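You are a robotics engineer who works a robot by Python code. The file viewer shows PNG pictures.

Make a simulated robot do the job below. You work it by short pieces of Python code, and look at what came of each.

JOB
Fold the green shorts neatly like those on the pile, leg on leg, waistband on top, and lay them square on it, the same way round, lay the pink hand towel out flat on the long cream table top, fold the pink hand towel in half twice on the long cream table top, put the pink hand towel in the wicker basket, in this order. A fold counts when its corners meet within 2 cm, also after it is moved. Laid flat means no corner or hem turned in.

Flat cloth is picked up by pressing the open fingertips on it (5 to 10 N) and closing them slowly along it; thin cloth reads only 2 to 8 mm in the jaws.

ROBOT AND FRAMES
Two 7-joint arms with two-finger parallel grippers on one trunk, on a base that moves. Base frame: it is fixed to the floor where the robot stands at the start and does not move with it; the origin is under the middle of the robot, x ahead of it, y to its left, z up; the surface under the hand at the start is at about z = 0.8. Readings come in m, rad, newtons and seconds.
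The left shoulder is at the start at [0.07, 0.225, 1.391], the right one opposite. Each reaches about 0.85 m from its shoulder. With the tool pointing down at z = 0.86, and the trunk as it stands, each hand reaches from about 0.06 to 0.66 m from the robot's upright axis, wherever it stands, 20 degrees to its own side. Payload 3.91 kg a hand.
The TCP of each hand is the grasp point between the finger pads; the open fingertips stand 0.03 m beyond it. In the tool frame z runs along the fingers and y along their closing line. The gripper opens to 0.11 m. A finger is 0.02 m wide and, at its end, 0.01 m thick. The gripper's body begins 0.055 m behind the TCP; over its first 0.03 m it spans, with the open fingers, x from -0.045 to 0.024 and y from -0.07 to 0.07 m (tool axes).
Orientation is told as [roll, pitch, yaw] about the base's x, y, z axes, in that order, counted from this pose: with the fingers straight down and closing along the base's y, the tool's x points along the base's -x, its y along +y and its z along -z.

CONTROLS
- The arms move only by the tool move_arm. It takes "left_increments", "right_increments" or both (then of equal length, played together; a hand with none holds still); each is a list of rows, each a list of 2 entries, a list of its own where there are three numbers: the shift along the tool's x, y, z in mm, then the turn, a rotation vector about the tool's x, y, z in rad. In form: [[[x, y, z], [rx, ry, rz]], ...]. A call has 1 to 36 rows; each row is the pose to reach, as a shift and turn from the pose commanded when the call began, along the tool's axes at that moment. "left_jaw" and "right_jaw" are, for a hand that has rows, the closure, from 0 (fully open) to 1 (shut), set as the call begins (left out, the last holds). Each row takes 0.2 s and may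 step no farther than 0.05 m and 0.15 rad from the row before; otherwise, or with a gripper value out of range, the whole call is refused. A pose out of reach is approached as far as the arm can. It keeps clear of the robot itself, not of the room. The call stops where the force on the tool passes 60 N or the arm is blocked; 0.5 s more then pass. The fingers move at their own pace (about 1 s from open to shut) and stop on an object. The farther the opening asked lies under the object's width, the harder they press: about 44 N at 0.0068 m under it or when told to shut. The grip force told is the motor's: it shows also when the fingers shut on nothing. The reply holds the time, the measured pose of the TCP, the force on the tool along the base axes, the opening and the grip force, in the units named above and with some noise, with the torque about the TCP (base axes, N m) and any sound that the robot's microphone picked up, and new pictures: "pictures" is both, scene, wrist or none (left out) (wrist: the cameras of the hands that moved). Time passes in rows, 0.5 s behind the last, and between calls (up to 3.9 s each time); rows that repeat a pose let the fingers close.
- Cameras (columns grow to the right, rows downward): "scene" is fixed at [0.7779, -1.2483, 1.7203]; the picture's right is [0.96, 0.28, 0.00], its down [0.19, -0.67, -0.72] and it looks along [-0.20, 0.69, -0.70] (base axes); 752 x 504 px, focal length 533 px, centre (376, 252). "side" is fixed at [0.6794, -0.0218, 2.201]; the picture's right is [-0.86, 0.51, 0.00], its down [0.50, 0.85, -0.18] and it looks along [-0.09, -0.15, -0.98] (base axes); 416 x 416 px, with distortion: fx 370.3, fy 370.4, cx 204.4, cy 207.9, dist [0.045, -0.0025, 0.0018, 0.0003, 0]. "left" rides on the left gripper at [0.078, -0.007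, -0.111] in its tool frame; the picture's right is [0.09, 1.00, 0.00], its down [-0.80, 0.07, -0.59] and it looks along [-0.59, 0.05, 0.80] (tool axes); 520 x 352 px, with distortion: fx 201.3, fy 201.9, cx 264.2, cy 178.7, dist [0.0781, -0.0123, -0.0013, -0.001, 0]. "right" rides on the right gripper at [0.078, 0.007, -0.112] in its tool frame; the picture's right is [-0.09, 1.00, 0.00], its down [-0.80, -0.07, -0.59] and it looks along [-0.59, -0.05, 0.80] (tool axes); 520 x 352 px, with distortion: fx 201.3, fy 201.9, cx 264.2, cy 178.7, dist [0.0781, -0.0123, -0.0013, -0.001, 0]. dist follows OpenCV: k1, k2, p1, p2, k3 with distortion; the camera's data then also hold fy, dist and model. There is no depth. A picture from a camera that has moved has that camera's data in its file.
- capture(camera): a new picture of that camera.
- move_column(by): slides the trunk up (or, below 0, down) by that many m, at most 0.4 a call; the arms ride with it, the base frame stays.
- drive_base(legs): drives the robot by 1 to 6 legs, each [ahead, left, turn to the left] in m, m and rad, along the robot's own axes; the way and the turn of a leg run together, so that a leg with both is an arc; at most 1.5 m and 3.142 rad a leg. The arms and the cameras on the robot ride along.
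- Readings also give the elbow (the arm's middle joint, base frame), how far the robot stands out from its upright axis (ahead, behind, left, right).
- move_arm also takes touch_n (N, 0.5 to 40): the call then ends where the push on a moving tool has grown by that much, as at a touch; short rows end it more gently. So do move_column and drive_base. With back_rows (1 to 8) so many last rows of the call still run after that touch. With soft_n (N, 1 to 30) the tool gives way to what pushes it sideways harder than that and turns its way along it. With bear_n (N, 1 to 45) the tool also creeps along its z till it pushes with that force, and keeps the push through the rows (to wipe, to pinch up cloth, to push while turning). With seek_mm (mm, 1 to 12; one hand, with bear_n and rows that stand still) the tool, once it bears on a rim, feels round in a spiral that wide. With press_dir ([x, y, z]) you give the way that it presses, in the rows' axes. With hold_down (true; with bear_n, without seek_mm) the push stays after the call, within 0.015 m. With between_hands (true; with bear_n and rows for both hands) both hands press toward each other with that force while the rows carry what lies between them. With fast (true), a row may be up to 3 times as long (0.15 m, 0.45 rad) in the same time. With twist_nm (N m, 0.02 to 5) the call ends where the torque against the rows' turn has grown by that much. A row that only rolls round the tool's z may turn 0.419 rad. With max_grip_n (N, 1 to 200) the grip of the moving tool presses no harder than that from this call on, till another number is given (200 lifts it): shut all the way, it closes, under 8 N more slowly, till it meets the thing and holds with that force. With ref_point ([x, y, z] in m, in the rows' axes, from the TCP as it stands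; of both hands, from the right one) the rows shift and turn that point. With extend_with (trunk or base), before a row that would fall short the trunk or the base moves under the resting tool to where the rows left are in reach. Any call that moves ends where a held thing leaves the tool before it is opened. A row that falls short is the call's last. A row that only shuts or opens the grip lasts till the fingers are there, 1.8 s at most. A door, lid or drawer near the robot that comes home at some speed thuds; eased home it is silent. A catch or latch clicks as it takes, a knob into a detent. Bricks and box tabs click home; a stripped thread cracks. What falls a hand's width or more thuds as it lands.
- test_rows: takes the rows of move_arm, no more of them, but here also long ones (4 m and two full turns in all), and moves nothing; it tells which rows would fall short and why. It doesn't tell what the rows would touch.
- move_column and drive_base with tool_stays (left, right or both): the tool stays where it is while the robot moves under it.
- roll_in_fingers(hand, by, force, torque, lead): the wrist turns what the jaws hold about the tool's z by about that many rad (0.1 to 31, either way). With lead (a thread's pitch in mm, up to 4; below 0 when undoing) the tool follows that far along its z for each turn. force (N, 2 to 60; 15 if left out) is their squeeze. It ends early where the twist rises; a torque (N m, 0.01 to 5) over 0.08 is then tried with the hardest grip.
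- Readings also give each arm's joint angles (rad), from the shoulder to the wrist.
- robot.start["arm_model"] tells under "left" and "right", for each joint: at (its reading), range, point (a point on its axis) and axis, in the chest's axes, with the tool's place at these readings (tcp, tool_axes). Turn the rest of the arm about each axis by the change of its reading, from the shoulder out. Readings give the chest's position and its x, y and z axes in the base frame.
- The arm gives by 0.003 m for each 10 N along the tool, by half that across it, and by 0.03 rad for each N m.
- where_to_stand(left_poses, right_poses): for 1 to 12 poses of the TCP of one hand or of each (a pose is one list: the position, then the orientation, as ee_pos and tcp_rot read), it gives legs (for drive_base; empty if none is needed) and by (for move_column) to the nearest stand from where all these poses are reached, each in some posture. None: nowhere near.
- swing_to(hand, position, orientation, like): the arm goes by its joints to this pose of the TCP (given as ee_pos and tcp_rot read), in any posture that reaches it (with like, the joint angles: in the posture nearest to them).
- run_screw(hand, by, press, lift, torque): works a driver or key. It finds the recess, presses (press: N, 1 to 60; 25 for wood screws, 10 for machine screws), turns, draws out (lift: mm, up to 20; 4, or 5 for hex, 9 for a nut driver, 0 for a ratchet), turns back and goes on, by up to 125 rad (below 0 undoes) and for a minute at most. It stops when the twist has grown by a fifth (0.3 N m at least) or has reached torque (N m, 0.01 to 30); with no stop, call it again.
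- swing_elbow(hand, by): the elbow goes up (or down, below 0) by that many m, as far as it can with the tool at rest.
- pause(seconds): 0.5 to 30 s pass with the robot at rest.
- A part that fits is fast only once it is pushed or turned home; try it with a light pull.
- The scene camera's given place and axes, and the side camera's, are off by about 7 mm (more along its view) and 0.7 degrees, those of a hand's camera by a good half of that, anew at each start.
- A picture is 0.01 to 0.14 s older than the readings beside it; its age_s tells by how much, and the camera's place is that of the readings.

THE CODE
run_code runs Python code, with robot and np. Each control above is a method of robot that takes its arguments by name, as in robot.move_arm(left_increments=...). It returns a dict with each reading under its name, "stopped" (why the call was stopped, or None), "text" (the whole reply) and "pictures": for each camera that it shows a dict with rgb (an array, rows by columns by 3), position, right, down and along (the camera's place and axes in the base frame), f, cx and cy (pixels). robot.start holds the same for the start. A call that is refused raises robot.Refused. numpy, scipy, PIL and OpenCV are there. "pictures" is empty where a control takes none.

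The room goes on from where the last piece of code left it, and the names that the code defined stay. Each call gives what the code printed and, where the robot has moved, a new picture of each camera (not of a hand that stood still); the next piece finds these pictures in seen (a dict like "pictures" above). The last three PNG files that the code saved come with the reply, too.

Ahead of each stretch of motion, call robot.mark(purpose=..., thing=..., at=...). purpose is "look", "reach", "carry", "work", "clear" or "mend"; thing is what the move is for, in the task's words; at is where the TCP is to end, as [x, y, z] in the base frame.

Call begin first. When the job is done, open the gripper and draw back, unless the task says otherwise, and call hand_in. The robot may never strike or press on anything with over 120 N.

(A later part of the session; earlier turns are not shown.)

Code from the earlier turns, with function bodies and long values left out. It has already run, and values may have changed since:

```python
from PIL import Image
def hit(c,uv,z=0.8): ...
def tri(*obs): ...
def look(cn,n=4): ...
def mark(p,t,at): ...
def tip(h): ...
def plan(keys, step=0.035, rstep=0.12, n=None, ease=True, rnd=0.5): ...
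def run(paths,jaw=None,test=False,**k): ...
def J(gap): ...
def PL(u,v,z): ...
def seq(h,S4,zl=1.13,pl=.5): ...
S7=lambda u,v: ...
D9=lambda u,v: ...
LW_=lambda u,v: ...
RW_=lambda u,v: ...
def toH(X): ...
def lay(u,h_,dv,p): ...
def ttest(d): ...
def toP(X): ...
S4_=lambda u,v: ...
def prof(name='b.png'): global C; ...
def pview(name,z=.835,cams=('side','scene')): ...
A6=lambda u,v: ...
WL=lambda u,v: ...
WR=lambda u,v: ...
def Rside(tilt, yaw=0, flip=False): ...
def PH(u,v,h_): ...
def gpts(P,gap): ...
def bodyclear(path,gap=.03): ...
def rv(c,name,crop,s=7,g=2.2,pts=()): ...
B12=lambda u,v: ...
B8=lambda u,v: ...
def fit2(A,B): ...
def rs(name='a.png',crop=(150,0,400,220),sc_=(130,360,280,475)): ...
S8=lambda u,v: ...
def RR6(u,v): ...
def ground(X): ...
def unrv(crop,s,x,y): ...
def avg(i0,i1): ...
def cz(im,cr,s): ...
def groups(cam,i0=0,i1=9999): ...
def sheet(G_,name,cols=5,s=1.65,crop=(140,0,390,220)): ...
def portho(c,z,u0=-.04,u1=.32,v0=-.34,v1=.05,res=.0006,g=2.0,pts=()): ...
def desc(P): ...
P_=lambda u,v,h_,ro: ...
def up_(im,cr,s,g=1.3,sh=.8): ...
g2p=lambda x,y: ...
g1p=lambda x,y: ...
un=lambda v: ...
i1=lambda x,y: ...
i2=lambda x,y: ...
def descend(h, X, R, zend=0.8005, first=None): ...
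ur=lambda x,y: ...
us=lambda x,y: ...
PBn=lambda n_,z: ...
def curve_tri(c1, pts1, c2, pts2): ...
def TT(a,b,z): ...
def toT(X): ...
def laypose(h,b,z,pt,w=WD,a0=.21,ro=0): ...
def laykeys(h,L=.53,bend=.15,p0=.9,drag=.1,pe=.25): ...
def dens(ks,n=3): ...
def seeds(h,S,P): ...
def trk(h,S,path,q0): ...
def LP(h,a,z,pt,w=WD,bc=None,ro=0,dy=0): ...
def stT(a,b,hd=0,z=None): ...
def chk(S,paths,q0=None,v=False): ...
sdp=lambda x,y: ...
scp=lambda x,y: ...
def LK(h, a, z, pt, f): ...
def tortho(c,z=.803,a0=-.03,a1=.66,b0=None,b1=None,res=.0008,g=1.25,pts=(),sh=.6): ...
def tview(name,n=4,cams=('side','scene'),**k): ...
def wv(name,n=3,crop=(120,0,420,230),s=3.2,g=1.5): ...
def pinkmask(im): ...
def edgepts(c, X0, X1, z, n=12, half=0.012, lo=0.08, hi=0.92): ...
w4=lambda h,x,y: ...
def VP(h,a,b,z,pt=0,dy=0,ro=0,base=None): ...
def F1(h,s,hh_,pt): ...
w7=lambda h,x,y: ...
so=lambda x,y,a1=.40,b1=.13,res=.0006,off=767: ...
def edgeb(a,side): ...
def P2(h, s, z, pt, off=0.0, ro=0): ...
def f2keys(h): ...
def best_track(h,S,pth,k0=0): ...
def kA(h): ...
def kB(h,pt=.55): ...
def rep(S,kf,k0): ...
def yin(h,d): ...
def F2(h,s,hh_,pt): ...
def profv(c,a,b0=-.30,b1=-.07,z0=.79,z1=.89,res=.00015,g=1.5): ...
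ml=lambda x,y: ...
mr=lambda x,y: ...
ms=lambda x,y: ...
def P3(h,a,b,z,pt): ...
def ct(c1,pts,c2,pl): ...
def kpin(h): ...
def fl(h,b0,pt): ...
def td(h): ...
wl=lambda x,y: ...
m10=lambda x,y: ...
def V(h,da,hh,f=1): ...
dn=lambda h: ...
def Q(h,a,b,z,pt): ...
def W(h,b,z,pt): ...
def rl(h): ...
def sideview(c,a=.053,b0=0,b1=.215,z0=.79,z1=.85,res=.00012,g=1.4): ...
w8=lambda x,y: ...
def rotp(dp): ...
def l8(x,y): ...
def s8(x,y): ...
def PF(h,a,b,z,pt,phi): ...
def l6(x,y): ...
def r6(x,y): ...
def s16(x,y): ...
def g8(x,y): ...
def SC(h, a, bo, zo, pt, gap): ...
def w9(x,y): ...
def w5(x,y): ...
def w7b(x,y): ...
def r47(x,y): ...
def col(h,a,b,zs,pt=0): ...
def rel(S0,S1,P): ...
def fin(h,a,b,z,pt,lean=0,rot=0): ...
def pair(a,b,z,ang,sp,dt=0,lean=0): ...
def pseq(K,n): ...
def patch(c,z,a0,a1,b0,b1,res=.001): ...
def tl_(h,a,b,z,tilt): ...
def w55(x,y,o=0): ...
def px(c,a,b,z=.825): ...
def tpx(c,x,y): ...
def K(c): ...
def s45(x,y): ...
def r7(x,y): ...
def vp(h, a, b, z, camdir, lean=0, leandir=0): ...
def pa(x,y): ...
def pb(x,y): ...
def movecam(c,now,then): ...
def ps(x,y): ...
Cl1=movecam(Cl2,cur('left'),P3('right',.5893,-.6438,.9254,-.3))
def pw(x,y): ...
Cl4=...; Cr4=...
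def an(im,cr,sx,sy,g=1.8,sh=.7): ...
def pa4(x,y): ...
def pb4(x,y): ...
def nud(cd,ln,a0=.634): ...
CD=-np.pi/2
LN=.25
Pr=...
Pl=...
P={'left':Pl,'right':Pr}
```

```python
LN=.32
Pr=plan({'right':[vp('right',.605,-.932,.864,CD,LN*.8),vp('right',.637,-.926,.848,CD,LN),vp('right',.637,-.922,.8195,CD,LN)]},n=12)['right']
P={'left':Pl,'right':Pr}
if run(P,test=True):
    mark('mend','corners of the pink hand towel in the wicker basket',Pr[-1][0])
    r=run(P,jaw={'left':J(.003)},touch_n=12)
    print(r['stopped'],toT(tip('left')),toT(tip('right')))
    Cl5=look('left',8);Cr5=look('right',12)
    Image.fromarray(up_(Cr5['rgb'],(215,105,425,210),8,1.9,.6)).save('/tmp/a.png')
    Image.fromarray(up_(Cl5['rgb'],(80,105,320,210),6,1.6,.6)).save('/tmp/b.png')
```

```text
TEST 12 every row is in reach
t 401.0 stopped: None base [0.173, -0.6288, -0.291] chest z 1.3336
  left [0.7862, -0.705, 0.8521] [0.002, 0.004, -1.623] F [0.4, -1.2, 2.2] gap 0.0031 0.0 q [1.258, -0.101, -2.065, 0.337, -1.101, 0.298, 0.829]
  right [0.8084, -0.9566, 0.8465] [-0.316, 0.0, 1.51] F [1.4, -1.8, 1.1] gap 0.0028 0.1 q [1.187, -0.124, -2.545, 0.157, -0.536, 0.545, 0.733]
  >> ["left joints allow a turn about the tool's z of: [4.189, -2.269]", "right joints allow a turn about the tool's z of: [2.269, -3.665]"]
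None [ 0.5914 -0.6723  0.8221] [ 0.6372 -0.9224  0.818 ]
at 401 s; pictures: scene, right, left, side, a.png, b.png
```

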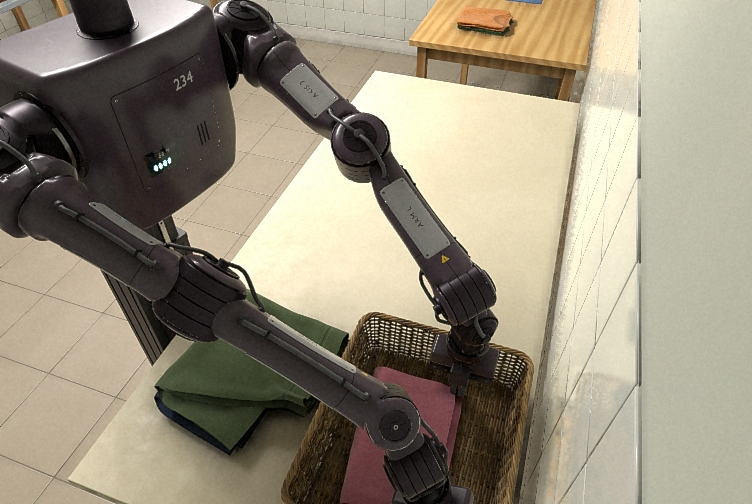

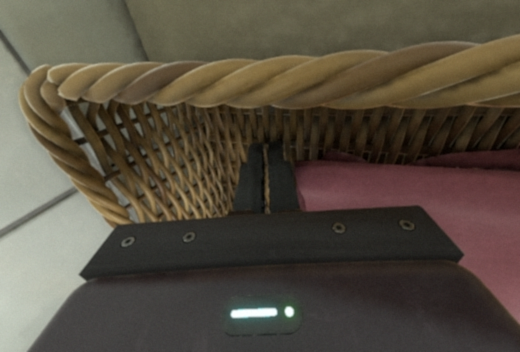

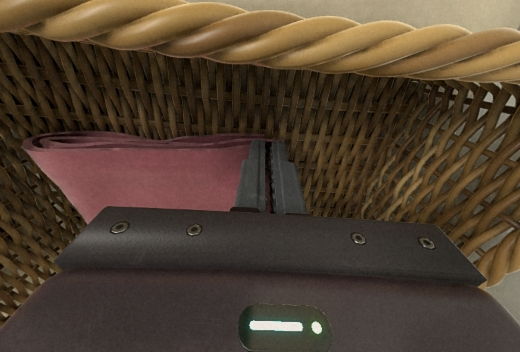

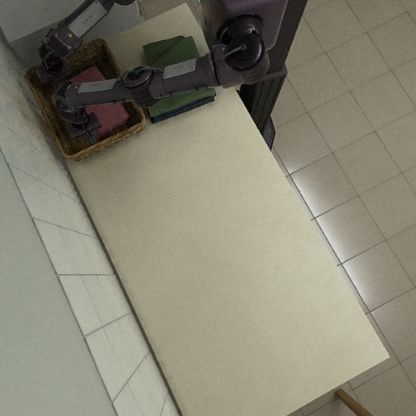

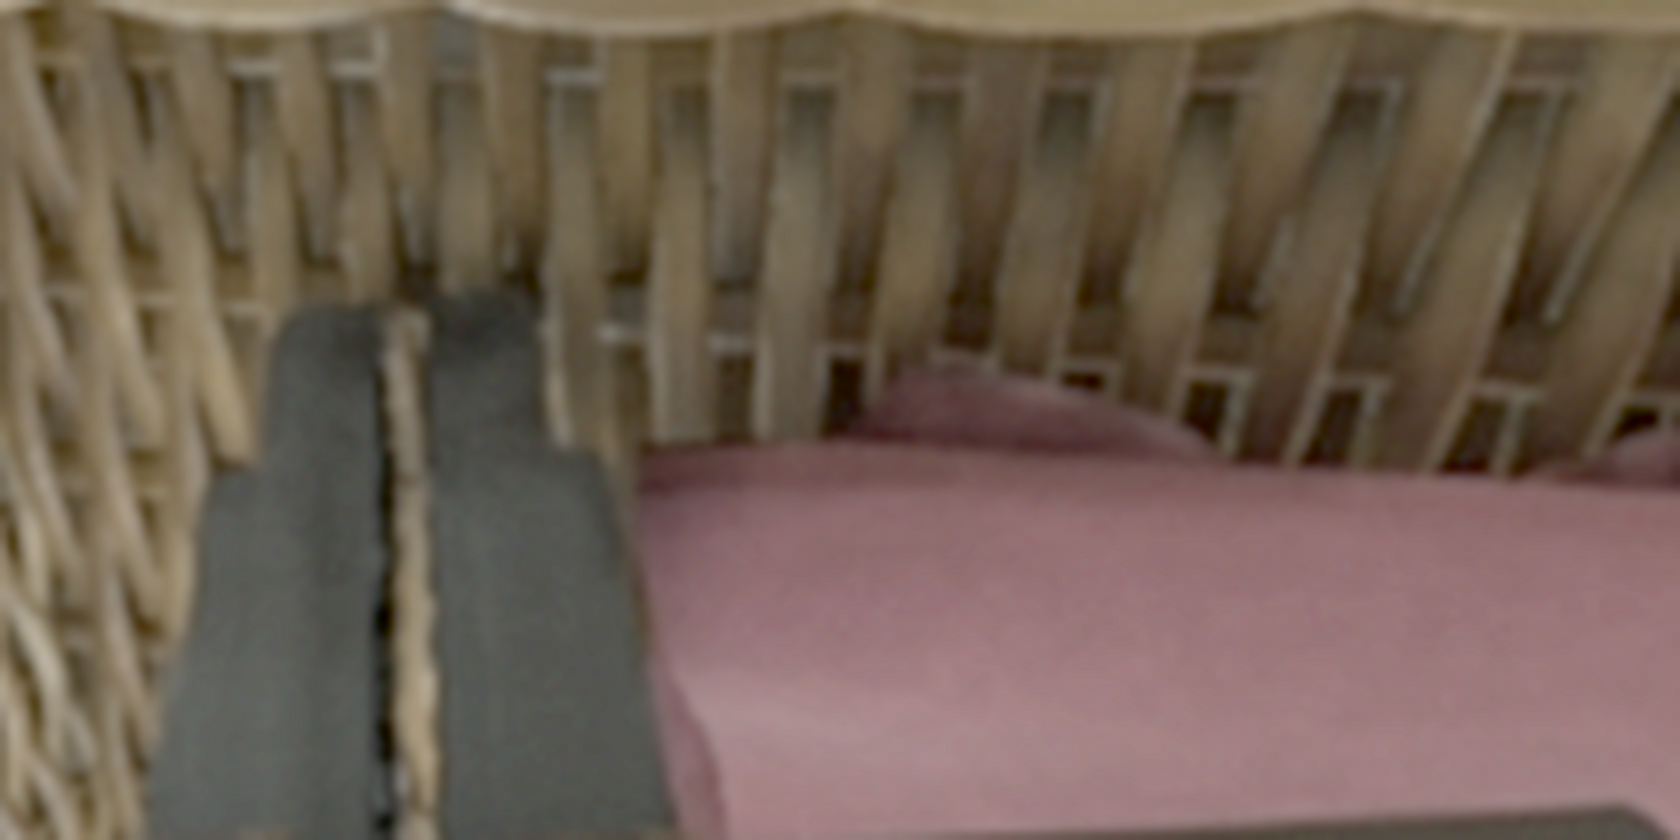

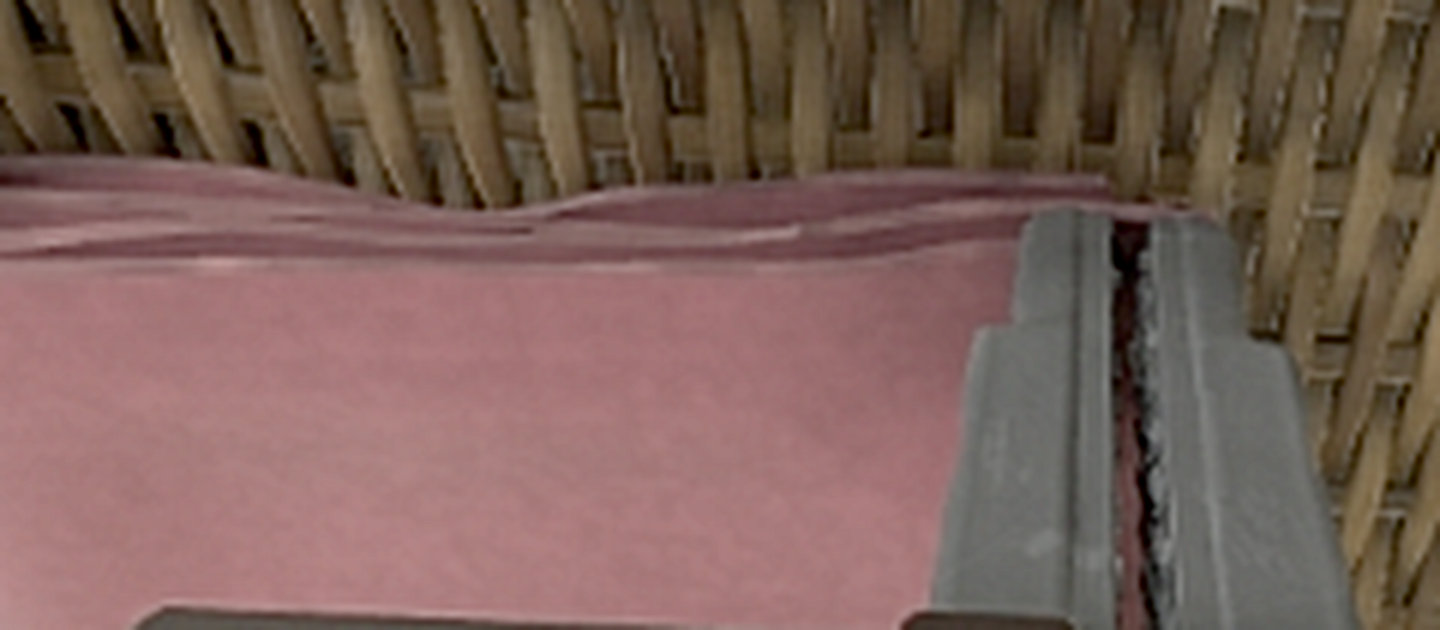

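```python
def pa5(x,y): return np.array([215+x/8-.5,105+y/8-.5])
for n_,uv in dict(top=pa5(638,455),lc=pa5(905,368),ls=pa5(848,438),l2=pa5(1230,460)).items():
    print(n_,[np.round(toT(hit(Cr5,uv,z)),4) for z in (.812,.816,.82,.825,.83)])
print(toT(Cr5['position']))
X,e=tri((Cr5,pa5(638,455)),(Cr4,pb4(219,192)));print('top',toT(X),e)
X,e=tri((Cr5,pa5(905,368)),(Cr4,pb4(425,163)));print('low',toT(X),e)
```

```text
top [array([ 0.617 , -0.9144,  0.812 ]), array([ 0.6162, -0.917 ,  0.816 ]), array([ 0.6154, -0.9195,  0.82  ]), array([ 0.6144, -0.9227,  0.825 ]), array([ 0.6134, -0.9259,  0.83  ])]
lc [array([ 0.593 , -0.9259,  0.812 ]), array([ 0.5929, -0.9281,  0.816 ]), array([ 0.5928, -0.9303,  0.82  ]), array([ 0.5927, -0.9331,  0.825 ]), array([ 0.5926, -0.9358,  0.83  ])]
ls [array([ 0.5973, -0.9183,  0.812 ]), array([ 0.5971, -0.9207,  0.816 ]), array([ 0.5969, -0.9231,  0.82  ]), array([ 0.5966, -0.9262,  0.825 ]), array([ 0.5964, -0.9292,  0.83  ])]
l2 [array([ 0.5659, -0.919 ,  0.812 ]), array([ 0.5667, -0.9214,  0.816 ]), array([ 0.5674, -0.9238,  0.82  ]), array([ 0.5683, -0.9268,  0.825 ]), array([ 0.5692, -0.9299,  0.83  ])]
[ 0.5901 -0.9999  0.9464]
top [ 0.6136 -0.9248  0.8282] [array([ 0.2, -0. ]), array([-0.2,  0. ])]
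low [ 0.5931 -0.924   0.8085] [array([0., 0.]), array([-0., -0.])]
at 401 s; pictures: none, as the robot has not moved
```

```python
Pr=[vp('right',a,-.921,z,CD,LN) for a,z in zip([.632,.628,.624,.62,.616,.613,.611,.611],[.8185,.8185,.819,.8195,.82,.8205,.8205,.8205])]
P={'right':Pr}
if run(P,test=True):
    mark('mend','corners of the pink hand towel in the wicker basket',Pr[-1][0])
    r=run(P,touch_n=10)
    print(r['stopped'],toT(tip('left')),toT(tip('right')))
    Cr6=look('right',12);Cs6=look('scene',8);Cd6=look('side',8)
    Image.fromarray(up_(Cr6['rgb'],(225,105,515,235),6,1.9,.6)).save('/tmp/a.png')
    Image.fromarray(np.hstack([tortho(c,z=.825,a0=.40,a1=.68,b0=-.98,b1=-.62,res=.0005,g=1.6) for c in(Cd6,Cs6)])).save('/tmp/b.png')
```

```text
TEST 8 every row is in reach
t 403.5 stopped: None base [0.173, -0.6288, -0.291] chest z 1.3342
  left [0.7862, -0.7049, 0.8519] [0.002, 0.004, -1.623] F [0.3, -1.5, 2.4] gap 0.0031 0.0 q [1.253, -0.108, -2.068, 0.323, -1.101, 0.302, 0.826]
  right [0.7818, -0.9535, 0.8506] [-0.325, -0.004, 1.511] F [0.8, -1.1, -0.5] gap 0.0028 0.0 q [1.262, 0.141, -1.96, 0.593, -0.757, 0.056, 0.36]
  >> ["right joints allow a turn about the tool's z of: [5.236, -3.84]"]
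None [ 0.5914 -0.6722  0.8219] [ 0.6107 -0.9207  0.8222]
at 403 s; pictures: scene, right, side, a.png, b.png
```

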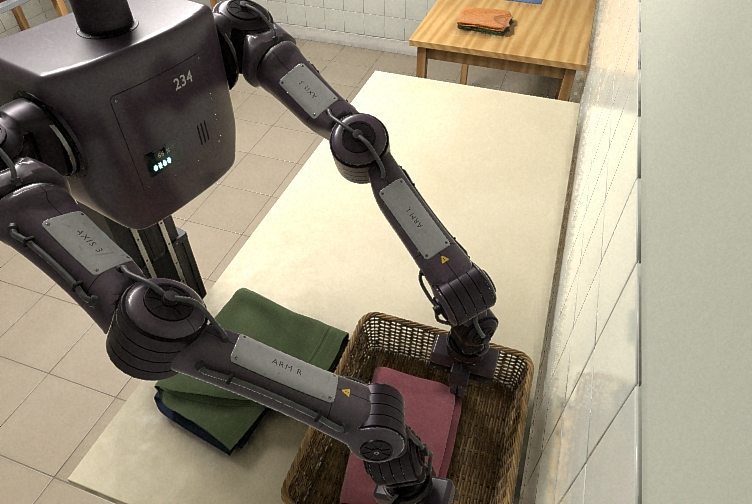

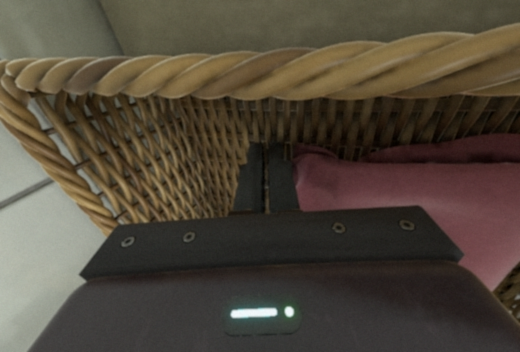

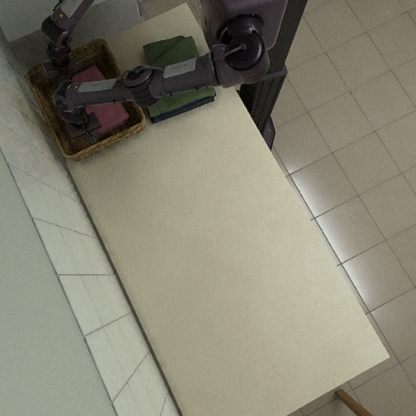

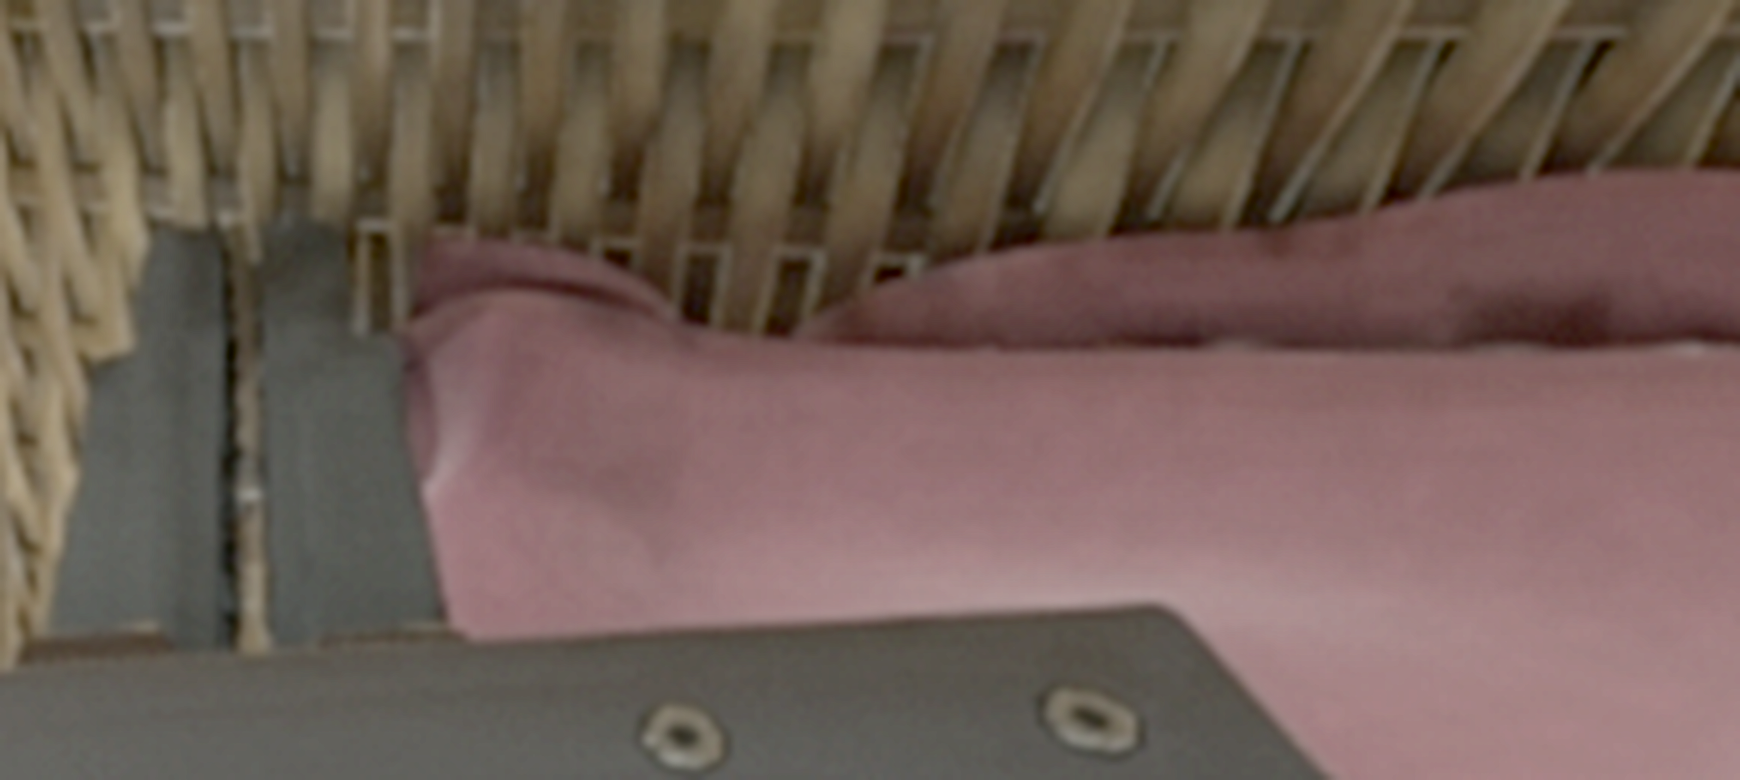

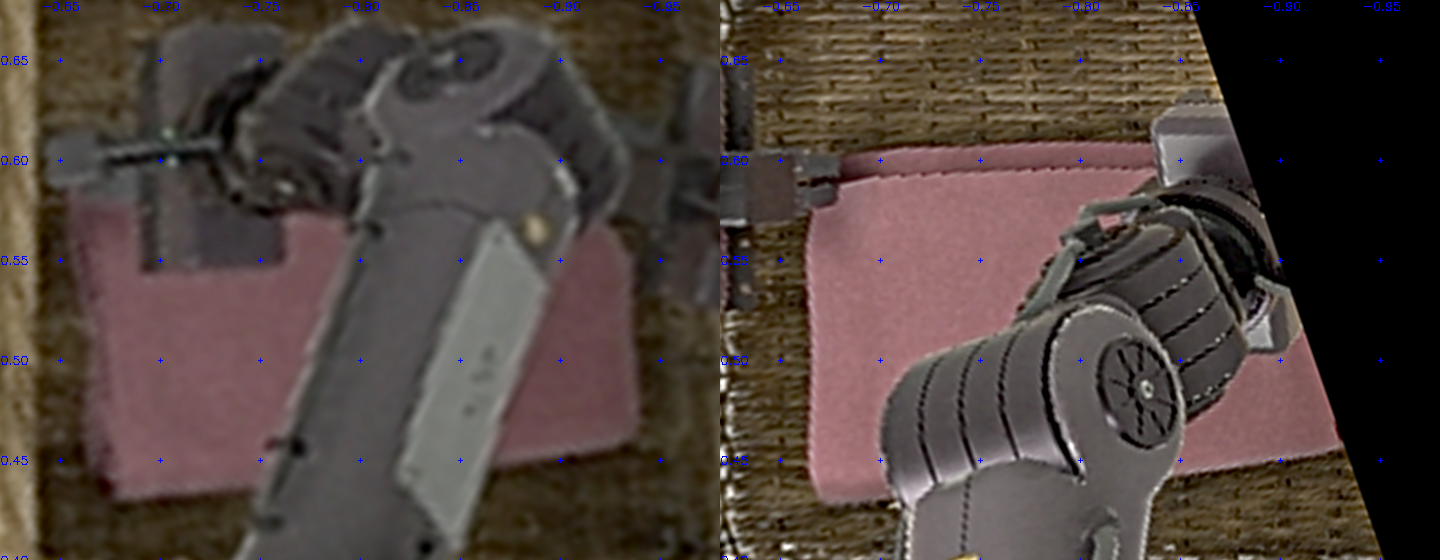

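```python
def pa6(x,y): return np.array([225+x/6-.5,105+y/6-.5])
for n_,uv in dict(top=pa6(408,325),lc=pa6(432,238),ls=pa6(410,305)).items():
    print(n_,[np.round(toT(hit(Cr6,uv,z)),4) for z in (.812,.816,.82,.825,.83)])
Pr=plan({'right':[vp('right',.626,-.922,.823,CD,LN),vp('right',.632,-.928,.838,CD,LN)]},n=6)['right']
Pl=plan({'left':[vp('left',.591,-.672,.838,np.pi/2),vp('left',.612,-.648,.85,np.pi/2,.1)]},n=6)['left']
P={'left':Pl,'right':Pr}
if run(P,test=True):
    mark('clear','pink hand towel in the wicker basket',Pr[-1][0])
    r=run(P)
    print(r['stopped'],toT(tip('left')),toT(tip('right')))
    Cr7=look('right',12);Cl7=look('left',12);Cs7=look('scene',8);Cd7=look('side',8)
    Image.fromarray(up_(Cr7['rgb'],(225,105,515,235),6,1.9,.6)).save('/tmp/a.png')
    Image.fromarray(up_(Cl7['rgb'],(60,110,300,210),7,1.9,.6)).save('/tmp/b.png')
    Image.fromarray(up_(Cs7['rgb'],(400,365,490,425),12,1.6,.6)).save('/tmp/c.png')
```

```text
top [array([ 0.5925, -0.9126,  0.812 ]), array([ 0.5916, -0.9151,  0.816 ]), array([ 0.5907, -0.9176,  0.82  ]), array([ 0.5896, -0.9207,  0.825 ]), array([ 0.5885, -0.9239,  0.83  ])]
lc [array([ 0.5893, -0.9257,  0.812 ]), array([ 0.5886, -0.9279,  0.816 ]), array([ 0.5878, -0.93  ,  0.82  ]), array([ 0.5868, -0.9326,  0.825 ]), array([ 0.5858, -0.9353,  0.83  ])]
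ls [array([ 0.5922, -0.9157,  0.812 ]), array([ 0.5913, -0.9181,  0.816 ]), array([ 0.5905, -0.9205,  0.82  ]), array([ 0.5894, -0.9236,  0.825 ]), array([ 0.5883, -0.9266,  0.83  ])]
TEST 6 every row is in reach
t 405.3 stopped: None base [0.173, -0.6288, -0.291] chest z 1.3348
  left [0.8027, -0.6793, 0.8797] [0.1, -0.009, -1.634] F [-0.9, -1.3, 0.1] gap 0.0031 0.0 q [1.279, 0.183, -1.728, 0.719, -1.136, -0.103, 0.775]
  right [0.805, -0.9617, 0.8654] [-0.318, 0.007, 1.518] F [1.9, -0.7, -1.5] gap 0.0028 0.1 q [1.262, -0.024, -2.143, 0.302, -0.747, 0.291, 0.396]
  >> ["left joints allow a turn about the tool's z of: [4.363, -4.887]", "right joints allow a turn about the tool's z of: [2.618, -3.84]"]
None [ 0.6094 -0.6461  0.8499] [ 0.6341 -0.9278  0.8369]
at 405 s; pictures: scene, right, left, side, a.png, b.png, c.png
```

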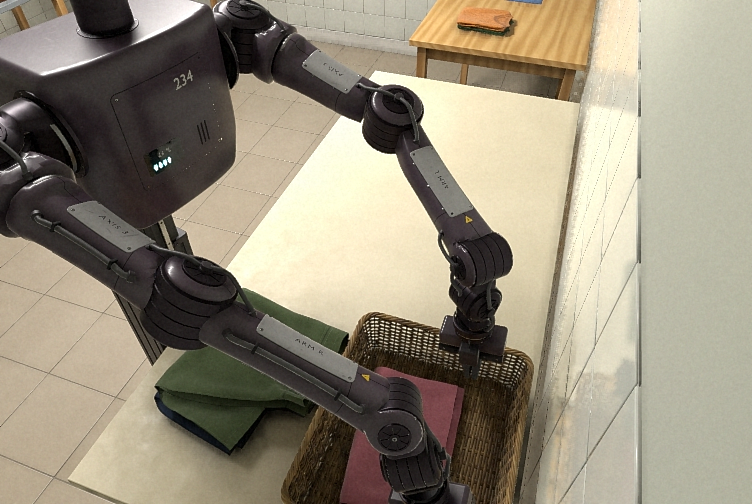

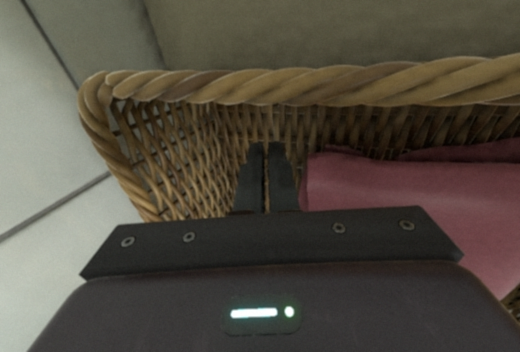

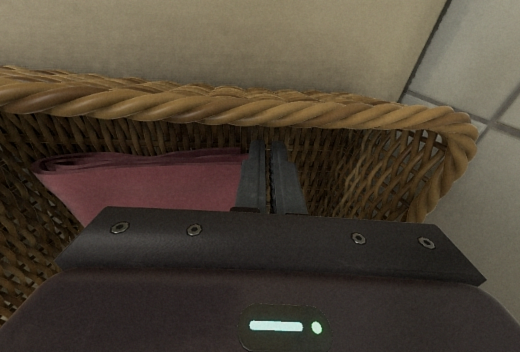

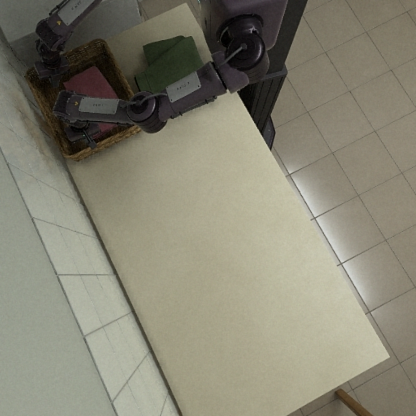

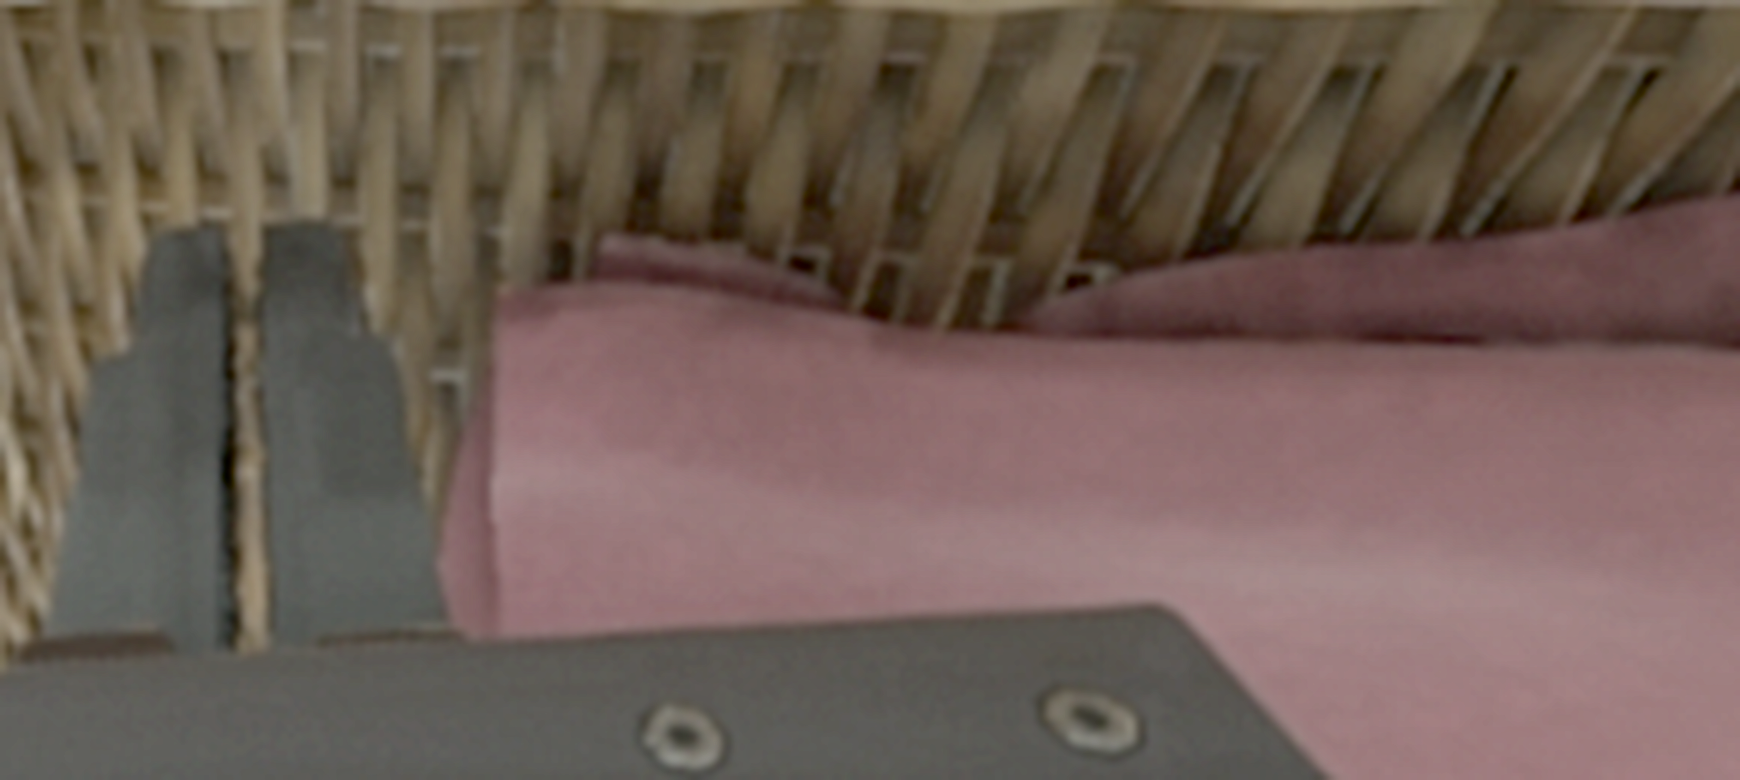

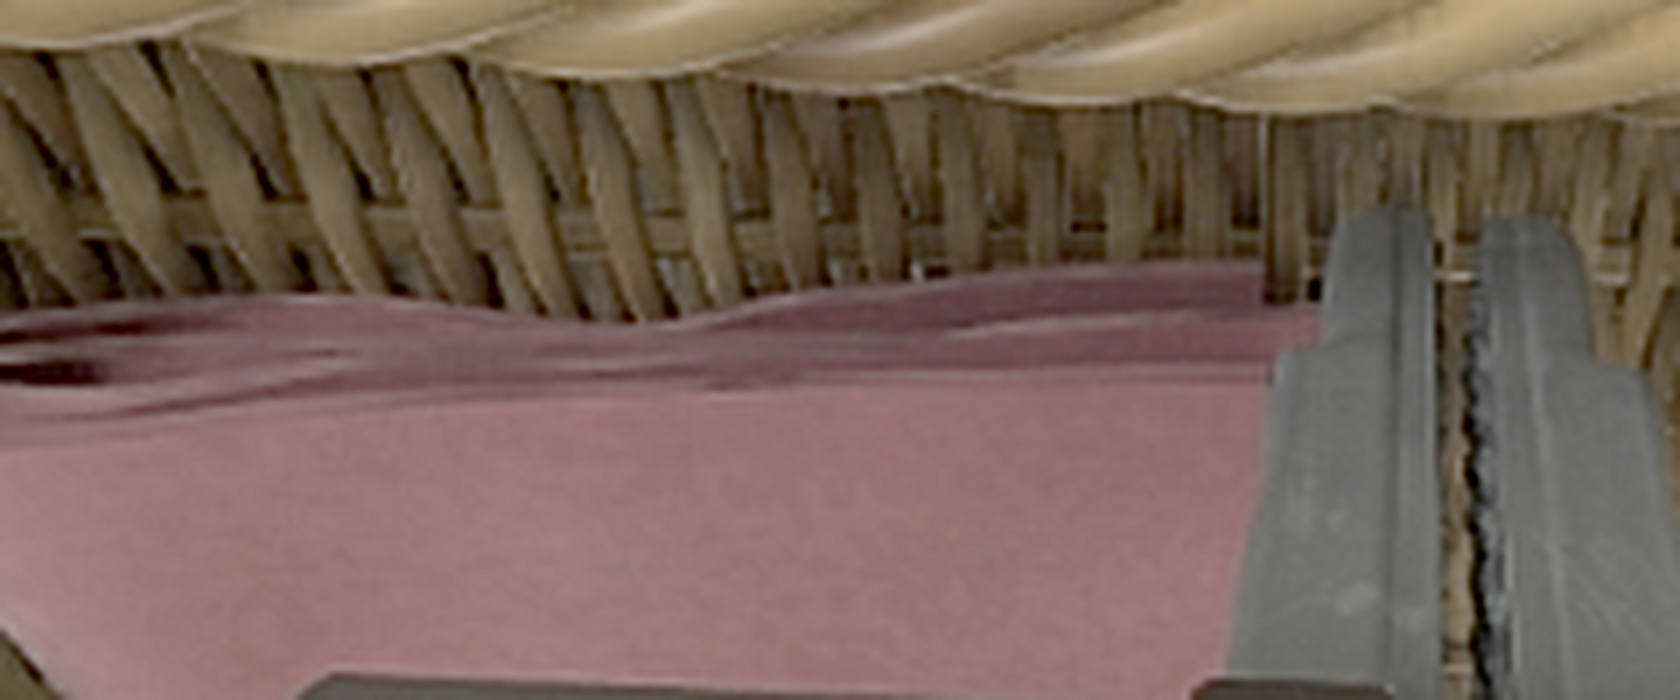

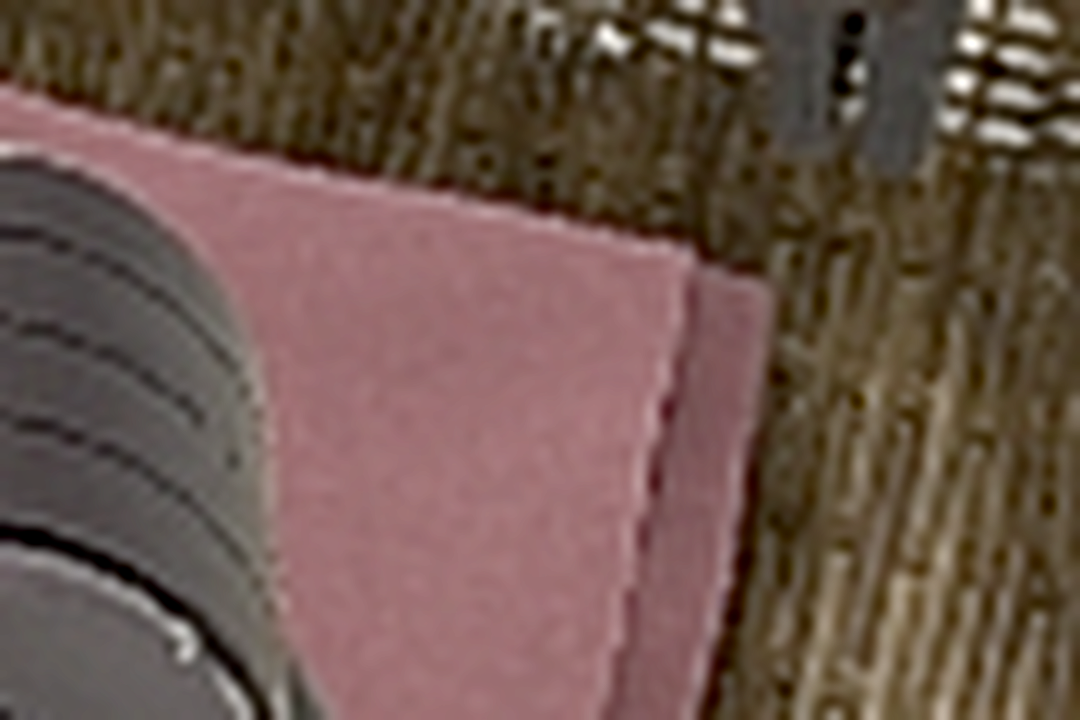

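```python
for n_,uv in dict(top=pa6(497,293),lc=pa6(603,236),ls=pa6(590,278)).items():
    print(n_,[np.round(toT(hit(Cr7,uv,z)),4) for z in (.812,.816,.82,.825,.83)])
def pb7(x,y): return np.array([60+x/7-.5,110+y/7-.5])
X,e=tri((Cl7,pb7(1275,383)),(Cs7,ps(698,252)));print('D',toT(X),e)
X,e=tri((Cl7,pb7(1365,308)),(Cs7,ps(773,283)));print('second',toT(X),e)
print('C',[toT(hit(Cl7,pb7(1262,262),z)) for z in(.812,.816)])
X,e=tri((Cl7,pb7(1262,262)),(Cl4,pa4(1349,193)),(Cl1,pw(425,235)));print('C',toT(X),e)
Image.fromarray(an(Cl7['rgb'],(25,140,265,184),6.5,16,2.0)).save('/tmp/a.png')
Image.fromarray(up_(Cd7['rgb'],(50,55,140,145),9,1.7,.6)).save('/tmp/b.png')
```

```text
top [array([ 0.6062, -0.9174,  0.812 ]), array([ 0.6057, -0.9197,  0.816 ]), array([ 0.6052, -0.922 ,  0.82  ]), array([ 0.6046, -0.9248,  0.825 ]), array([ 0.604 , -0.9277,  0.83  ])]
lc [array([ 0.5928, -0.9273,  0.812 ]), array([ 0.5926, -0.9293,  0.816 ]), array([ 0.5925, -0.9313,  0.82  ]), array([ 0.5923, -0.9339,  0.825 ]), array([ 0.5921, -0.9364,  0.83  ])]
ls [array([ 0.5938, -0.9209,  0.812 ]), array([ 0.5937, -0.9231,  0.816 ]), array([ 0.5935, -0.9253,  0.82  ]), array([ 0.5933, -0.928 ,  0.825 ]), array([ 0.5931, -0.9307,  0.83  ])]
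D [ 0.5903 -0.6661  0.8373] [array([-1.,  0.]), array([0.5, 0.1])]
second [ 0.6019 -0.6613  0.8272] [array([-0.5,  0. ]), array([0.2, 0. ])]
C [array([ 0.5897, -0.6634,  0.812 ]), array([ 0.5897, -0.6612,  0.816 ])]
C [ 0.5885 -0.6602  0.8184] [array([-1.4,  0.3]), array([0.6, 0.7]), array([-0.7, -0.7])]
at 405 s; pictures: a.png, b.png
```

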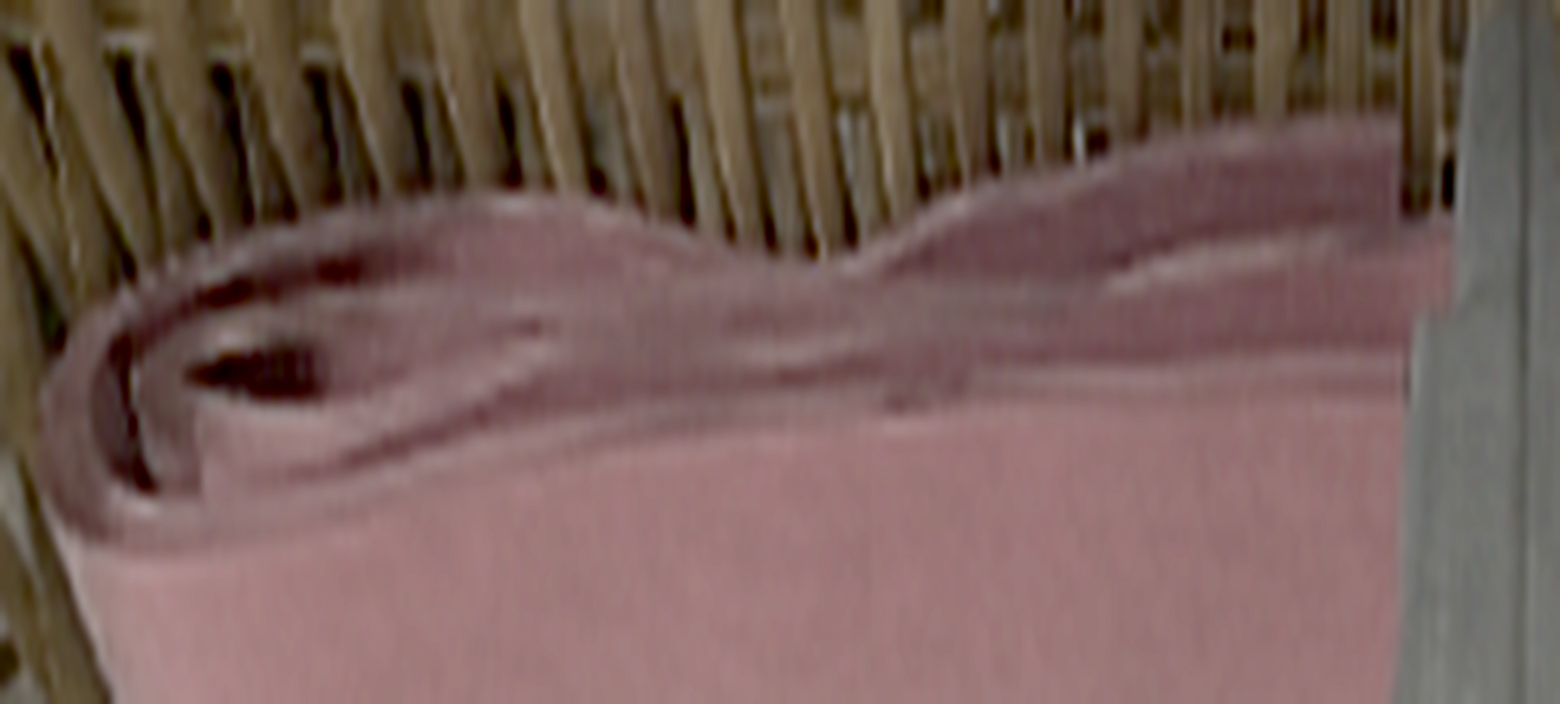

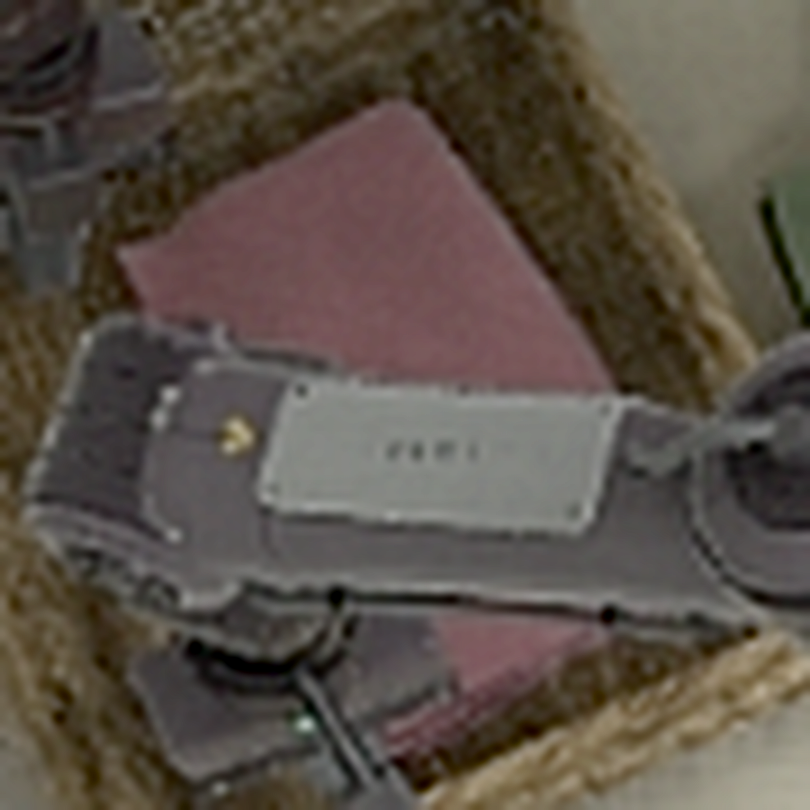

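```python
P1=plan({'left':[vp('left',.605,-.648,.89,np.pi/2,.1),vp('left',.585,-.645,.945,1.4,.1)],
         'right':[vp('right',.628,-.926,.88,CD,LN),vp('right',.60,-.92,.945,-1.4,.28)]},step=.035)
endL=vp('left',.42,-.33,1.04,.7,.1);endR=vp('right',.42,-.93,1.10,-.7,.15)
print(ttest({'left':[P1['left'][-1],vp('left',.54,-.56,1.0,1.15,.1),endL],'right':[P1['right'][-1],vp('right',.54,-.92,1.02,-1.15,.22),endR]}))
if run(P1,test=True):
    mark('clear','pink hand towel in the wicker basket',endR[0])
    r=run(P1)
    Cl8=look('left',8);Cr8=look('right',8)
    P2=plan({'left':[vp('left',.54,-.56,1.0,1.15,.1),endL],'right':[vp('right',.54,-.92,1.02,-1.15,.22),endR]},step=.04,rstep=.13)
    if r['stopped'] is None and run(P2,test=True):
        r=run(P2,jaw={'left':0,'right':0})
        print(r['stopped'],toT(tip('left')),toT(tip('right')))
    tview('/tmp/t.png',n=8,z=.835,a0=0,a1=.76,b0=-1.05,b1=-.52,res=.0008)
    Image.fromarray(np.hstack([up_(c['rgb'],(130,100,400,220),3.3,1.7,.6) for c in(Cl8,Cr8)])).save('/tmp/w.png')
```

```text
left hand would fall short: row 3 (row 3: joint 5 at its end (1 is at the shoulder); short by 0.015 m and 0.017 rad; another posture of the arm reaches the last pose; with extend_with the robot looks for a place from which the rows are in reach)
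TEST 6 every row is in reach
t 407.6 stopped: None base [0.173, -0.6288, -0.291] chest z 1.3348
  left [0.7782, -0.6783, 0.9756] [0.101, 0.019, -1.796] F [0.5, -1.2, -0.2] gap 0.0031 0.0 q [1.429, 0.347, -1.648, 1.107, -1.34, -0.155, 0.819]
  right [0.7695, -0.953, 0.9744] [-0.279, 0.047, 1.679] F [1.5, -0.8, -1.2] gap 0.0028 0.0 q [1.564, 0.326, -1.976, 1.023, -0.963, 0.058, 0.361]
  >> ["left joints allow a turn about the tool's z of: [4.189, -2.269]", "right joints allow a turn about the tool's z of: [5.76, -3.665]"]
TEST 12 left hand would fall short: row 12 (row 12: joint 3, 5 at its end (1 is at the shoulder); short by 0.012 m and 0.017 rad; another posture of the arm reaches the last pose; with extend_with the robot looks for a place from which the rows are in reach)
at 408 s; pictures: scene, right, left, side, t.png, w.png
```

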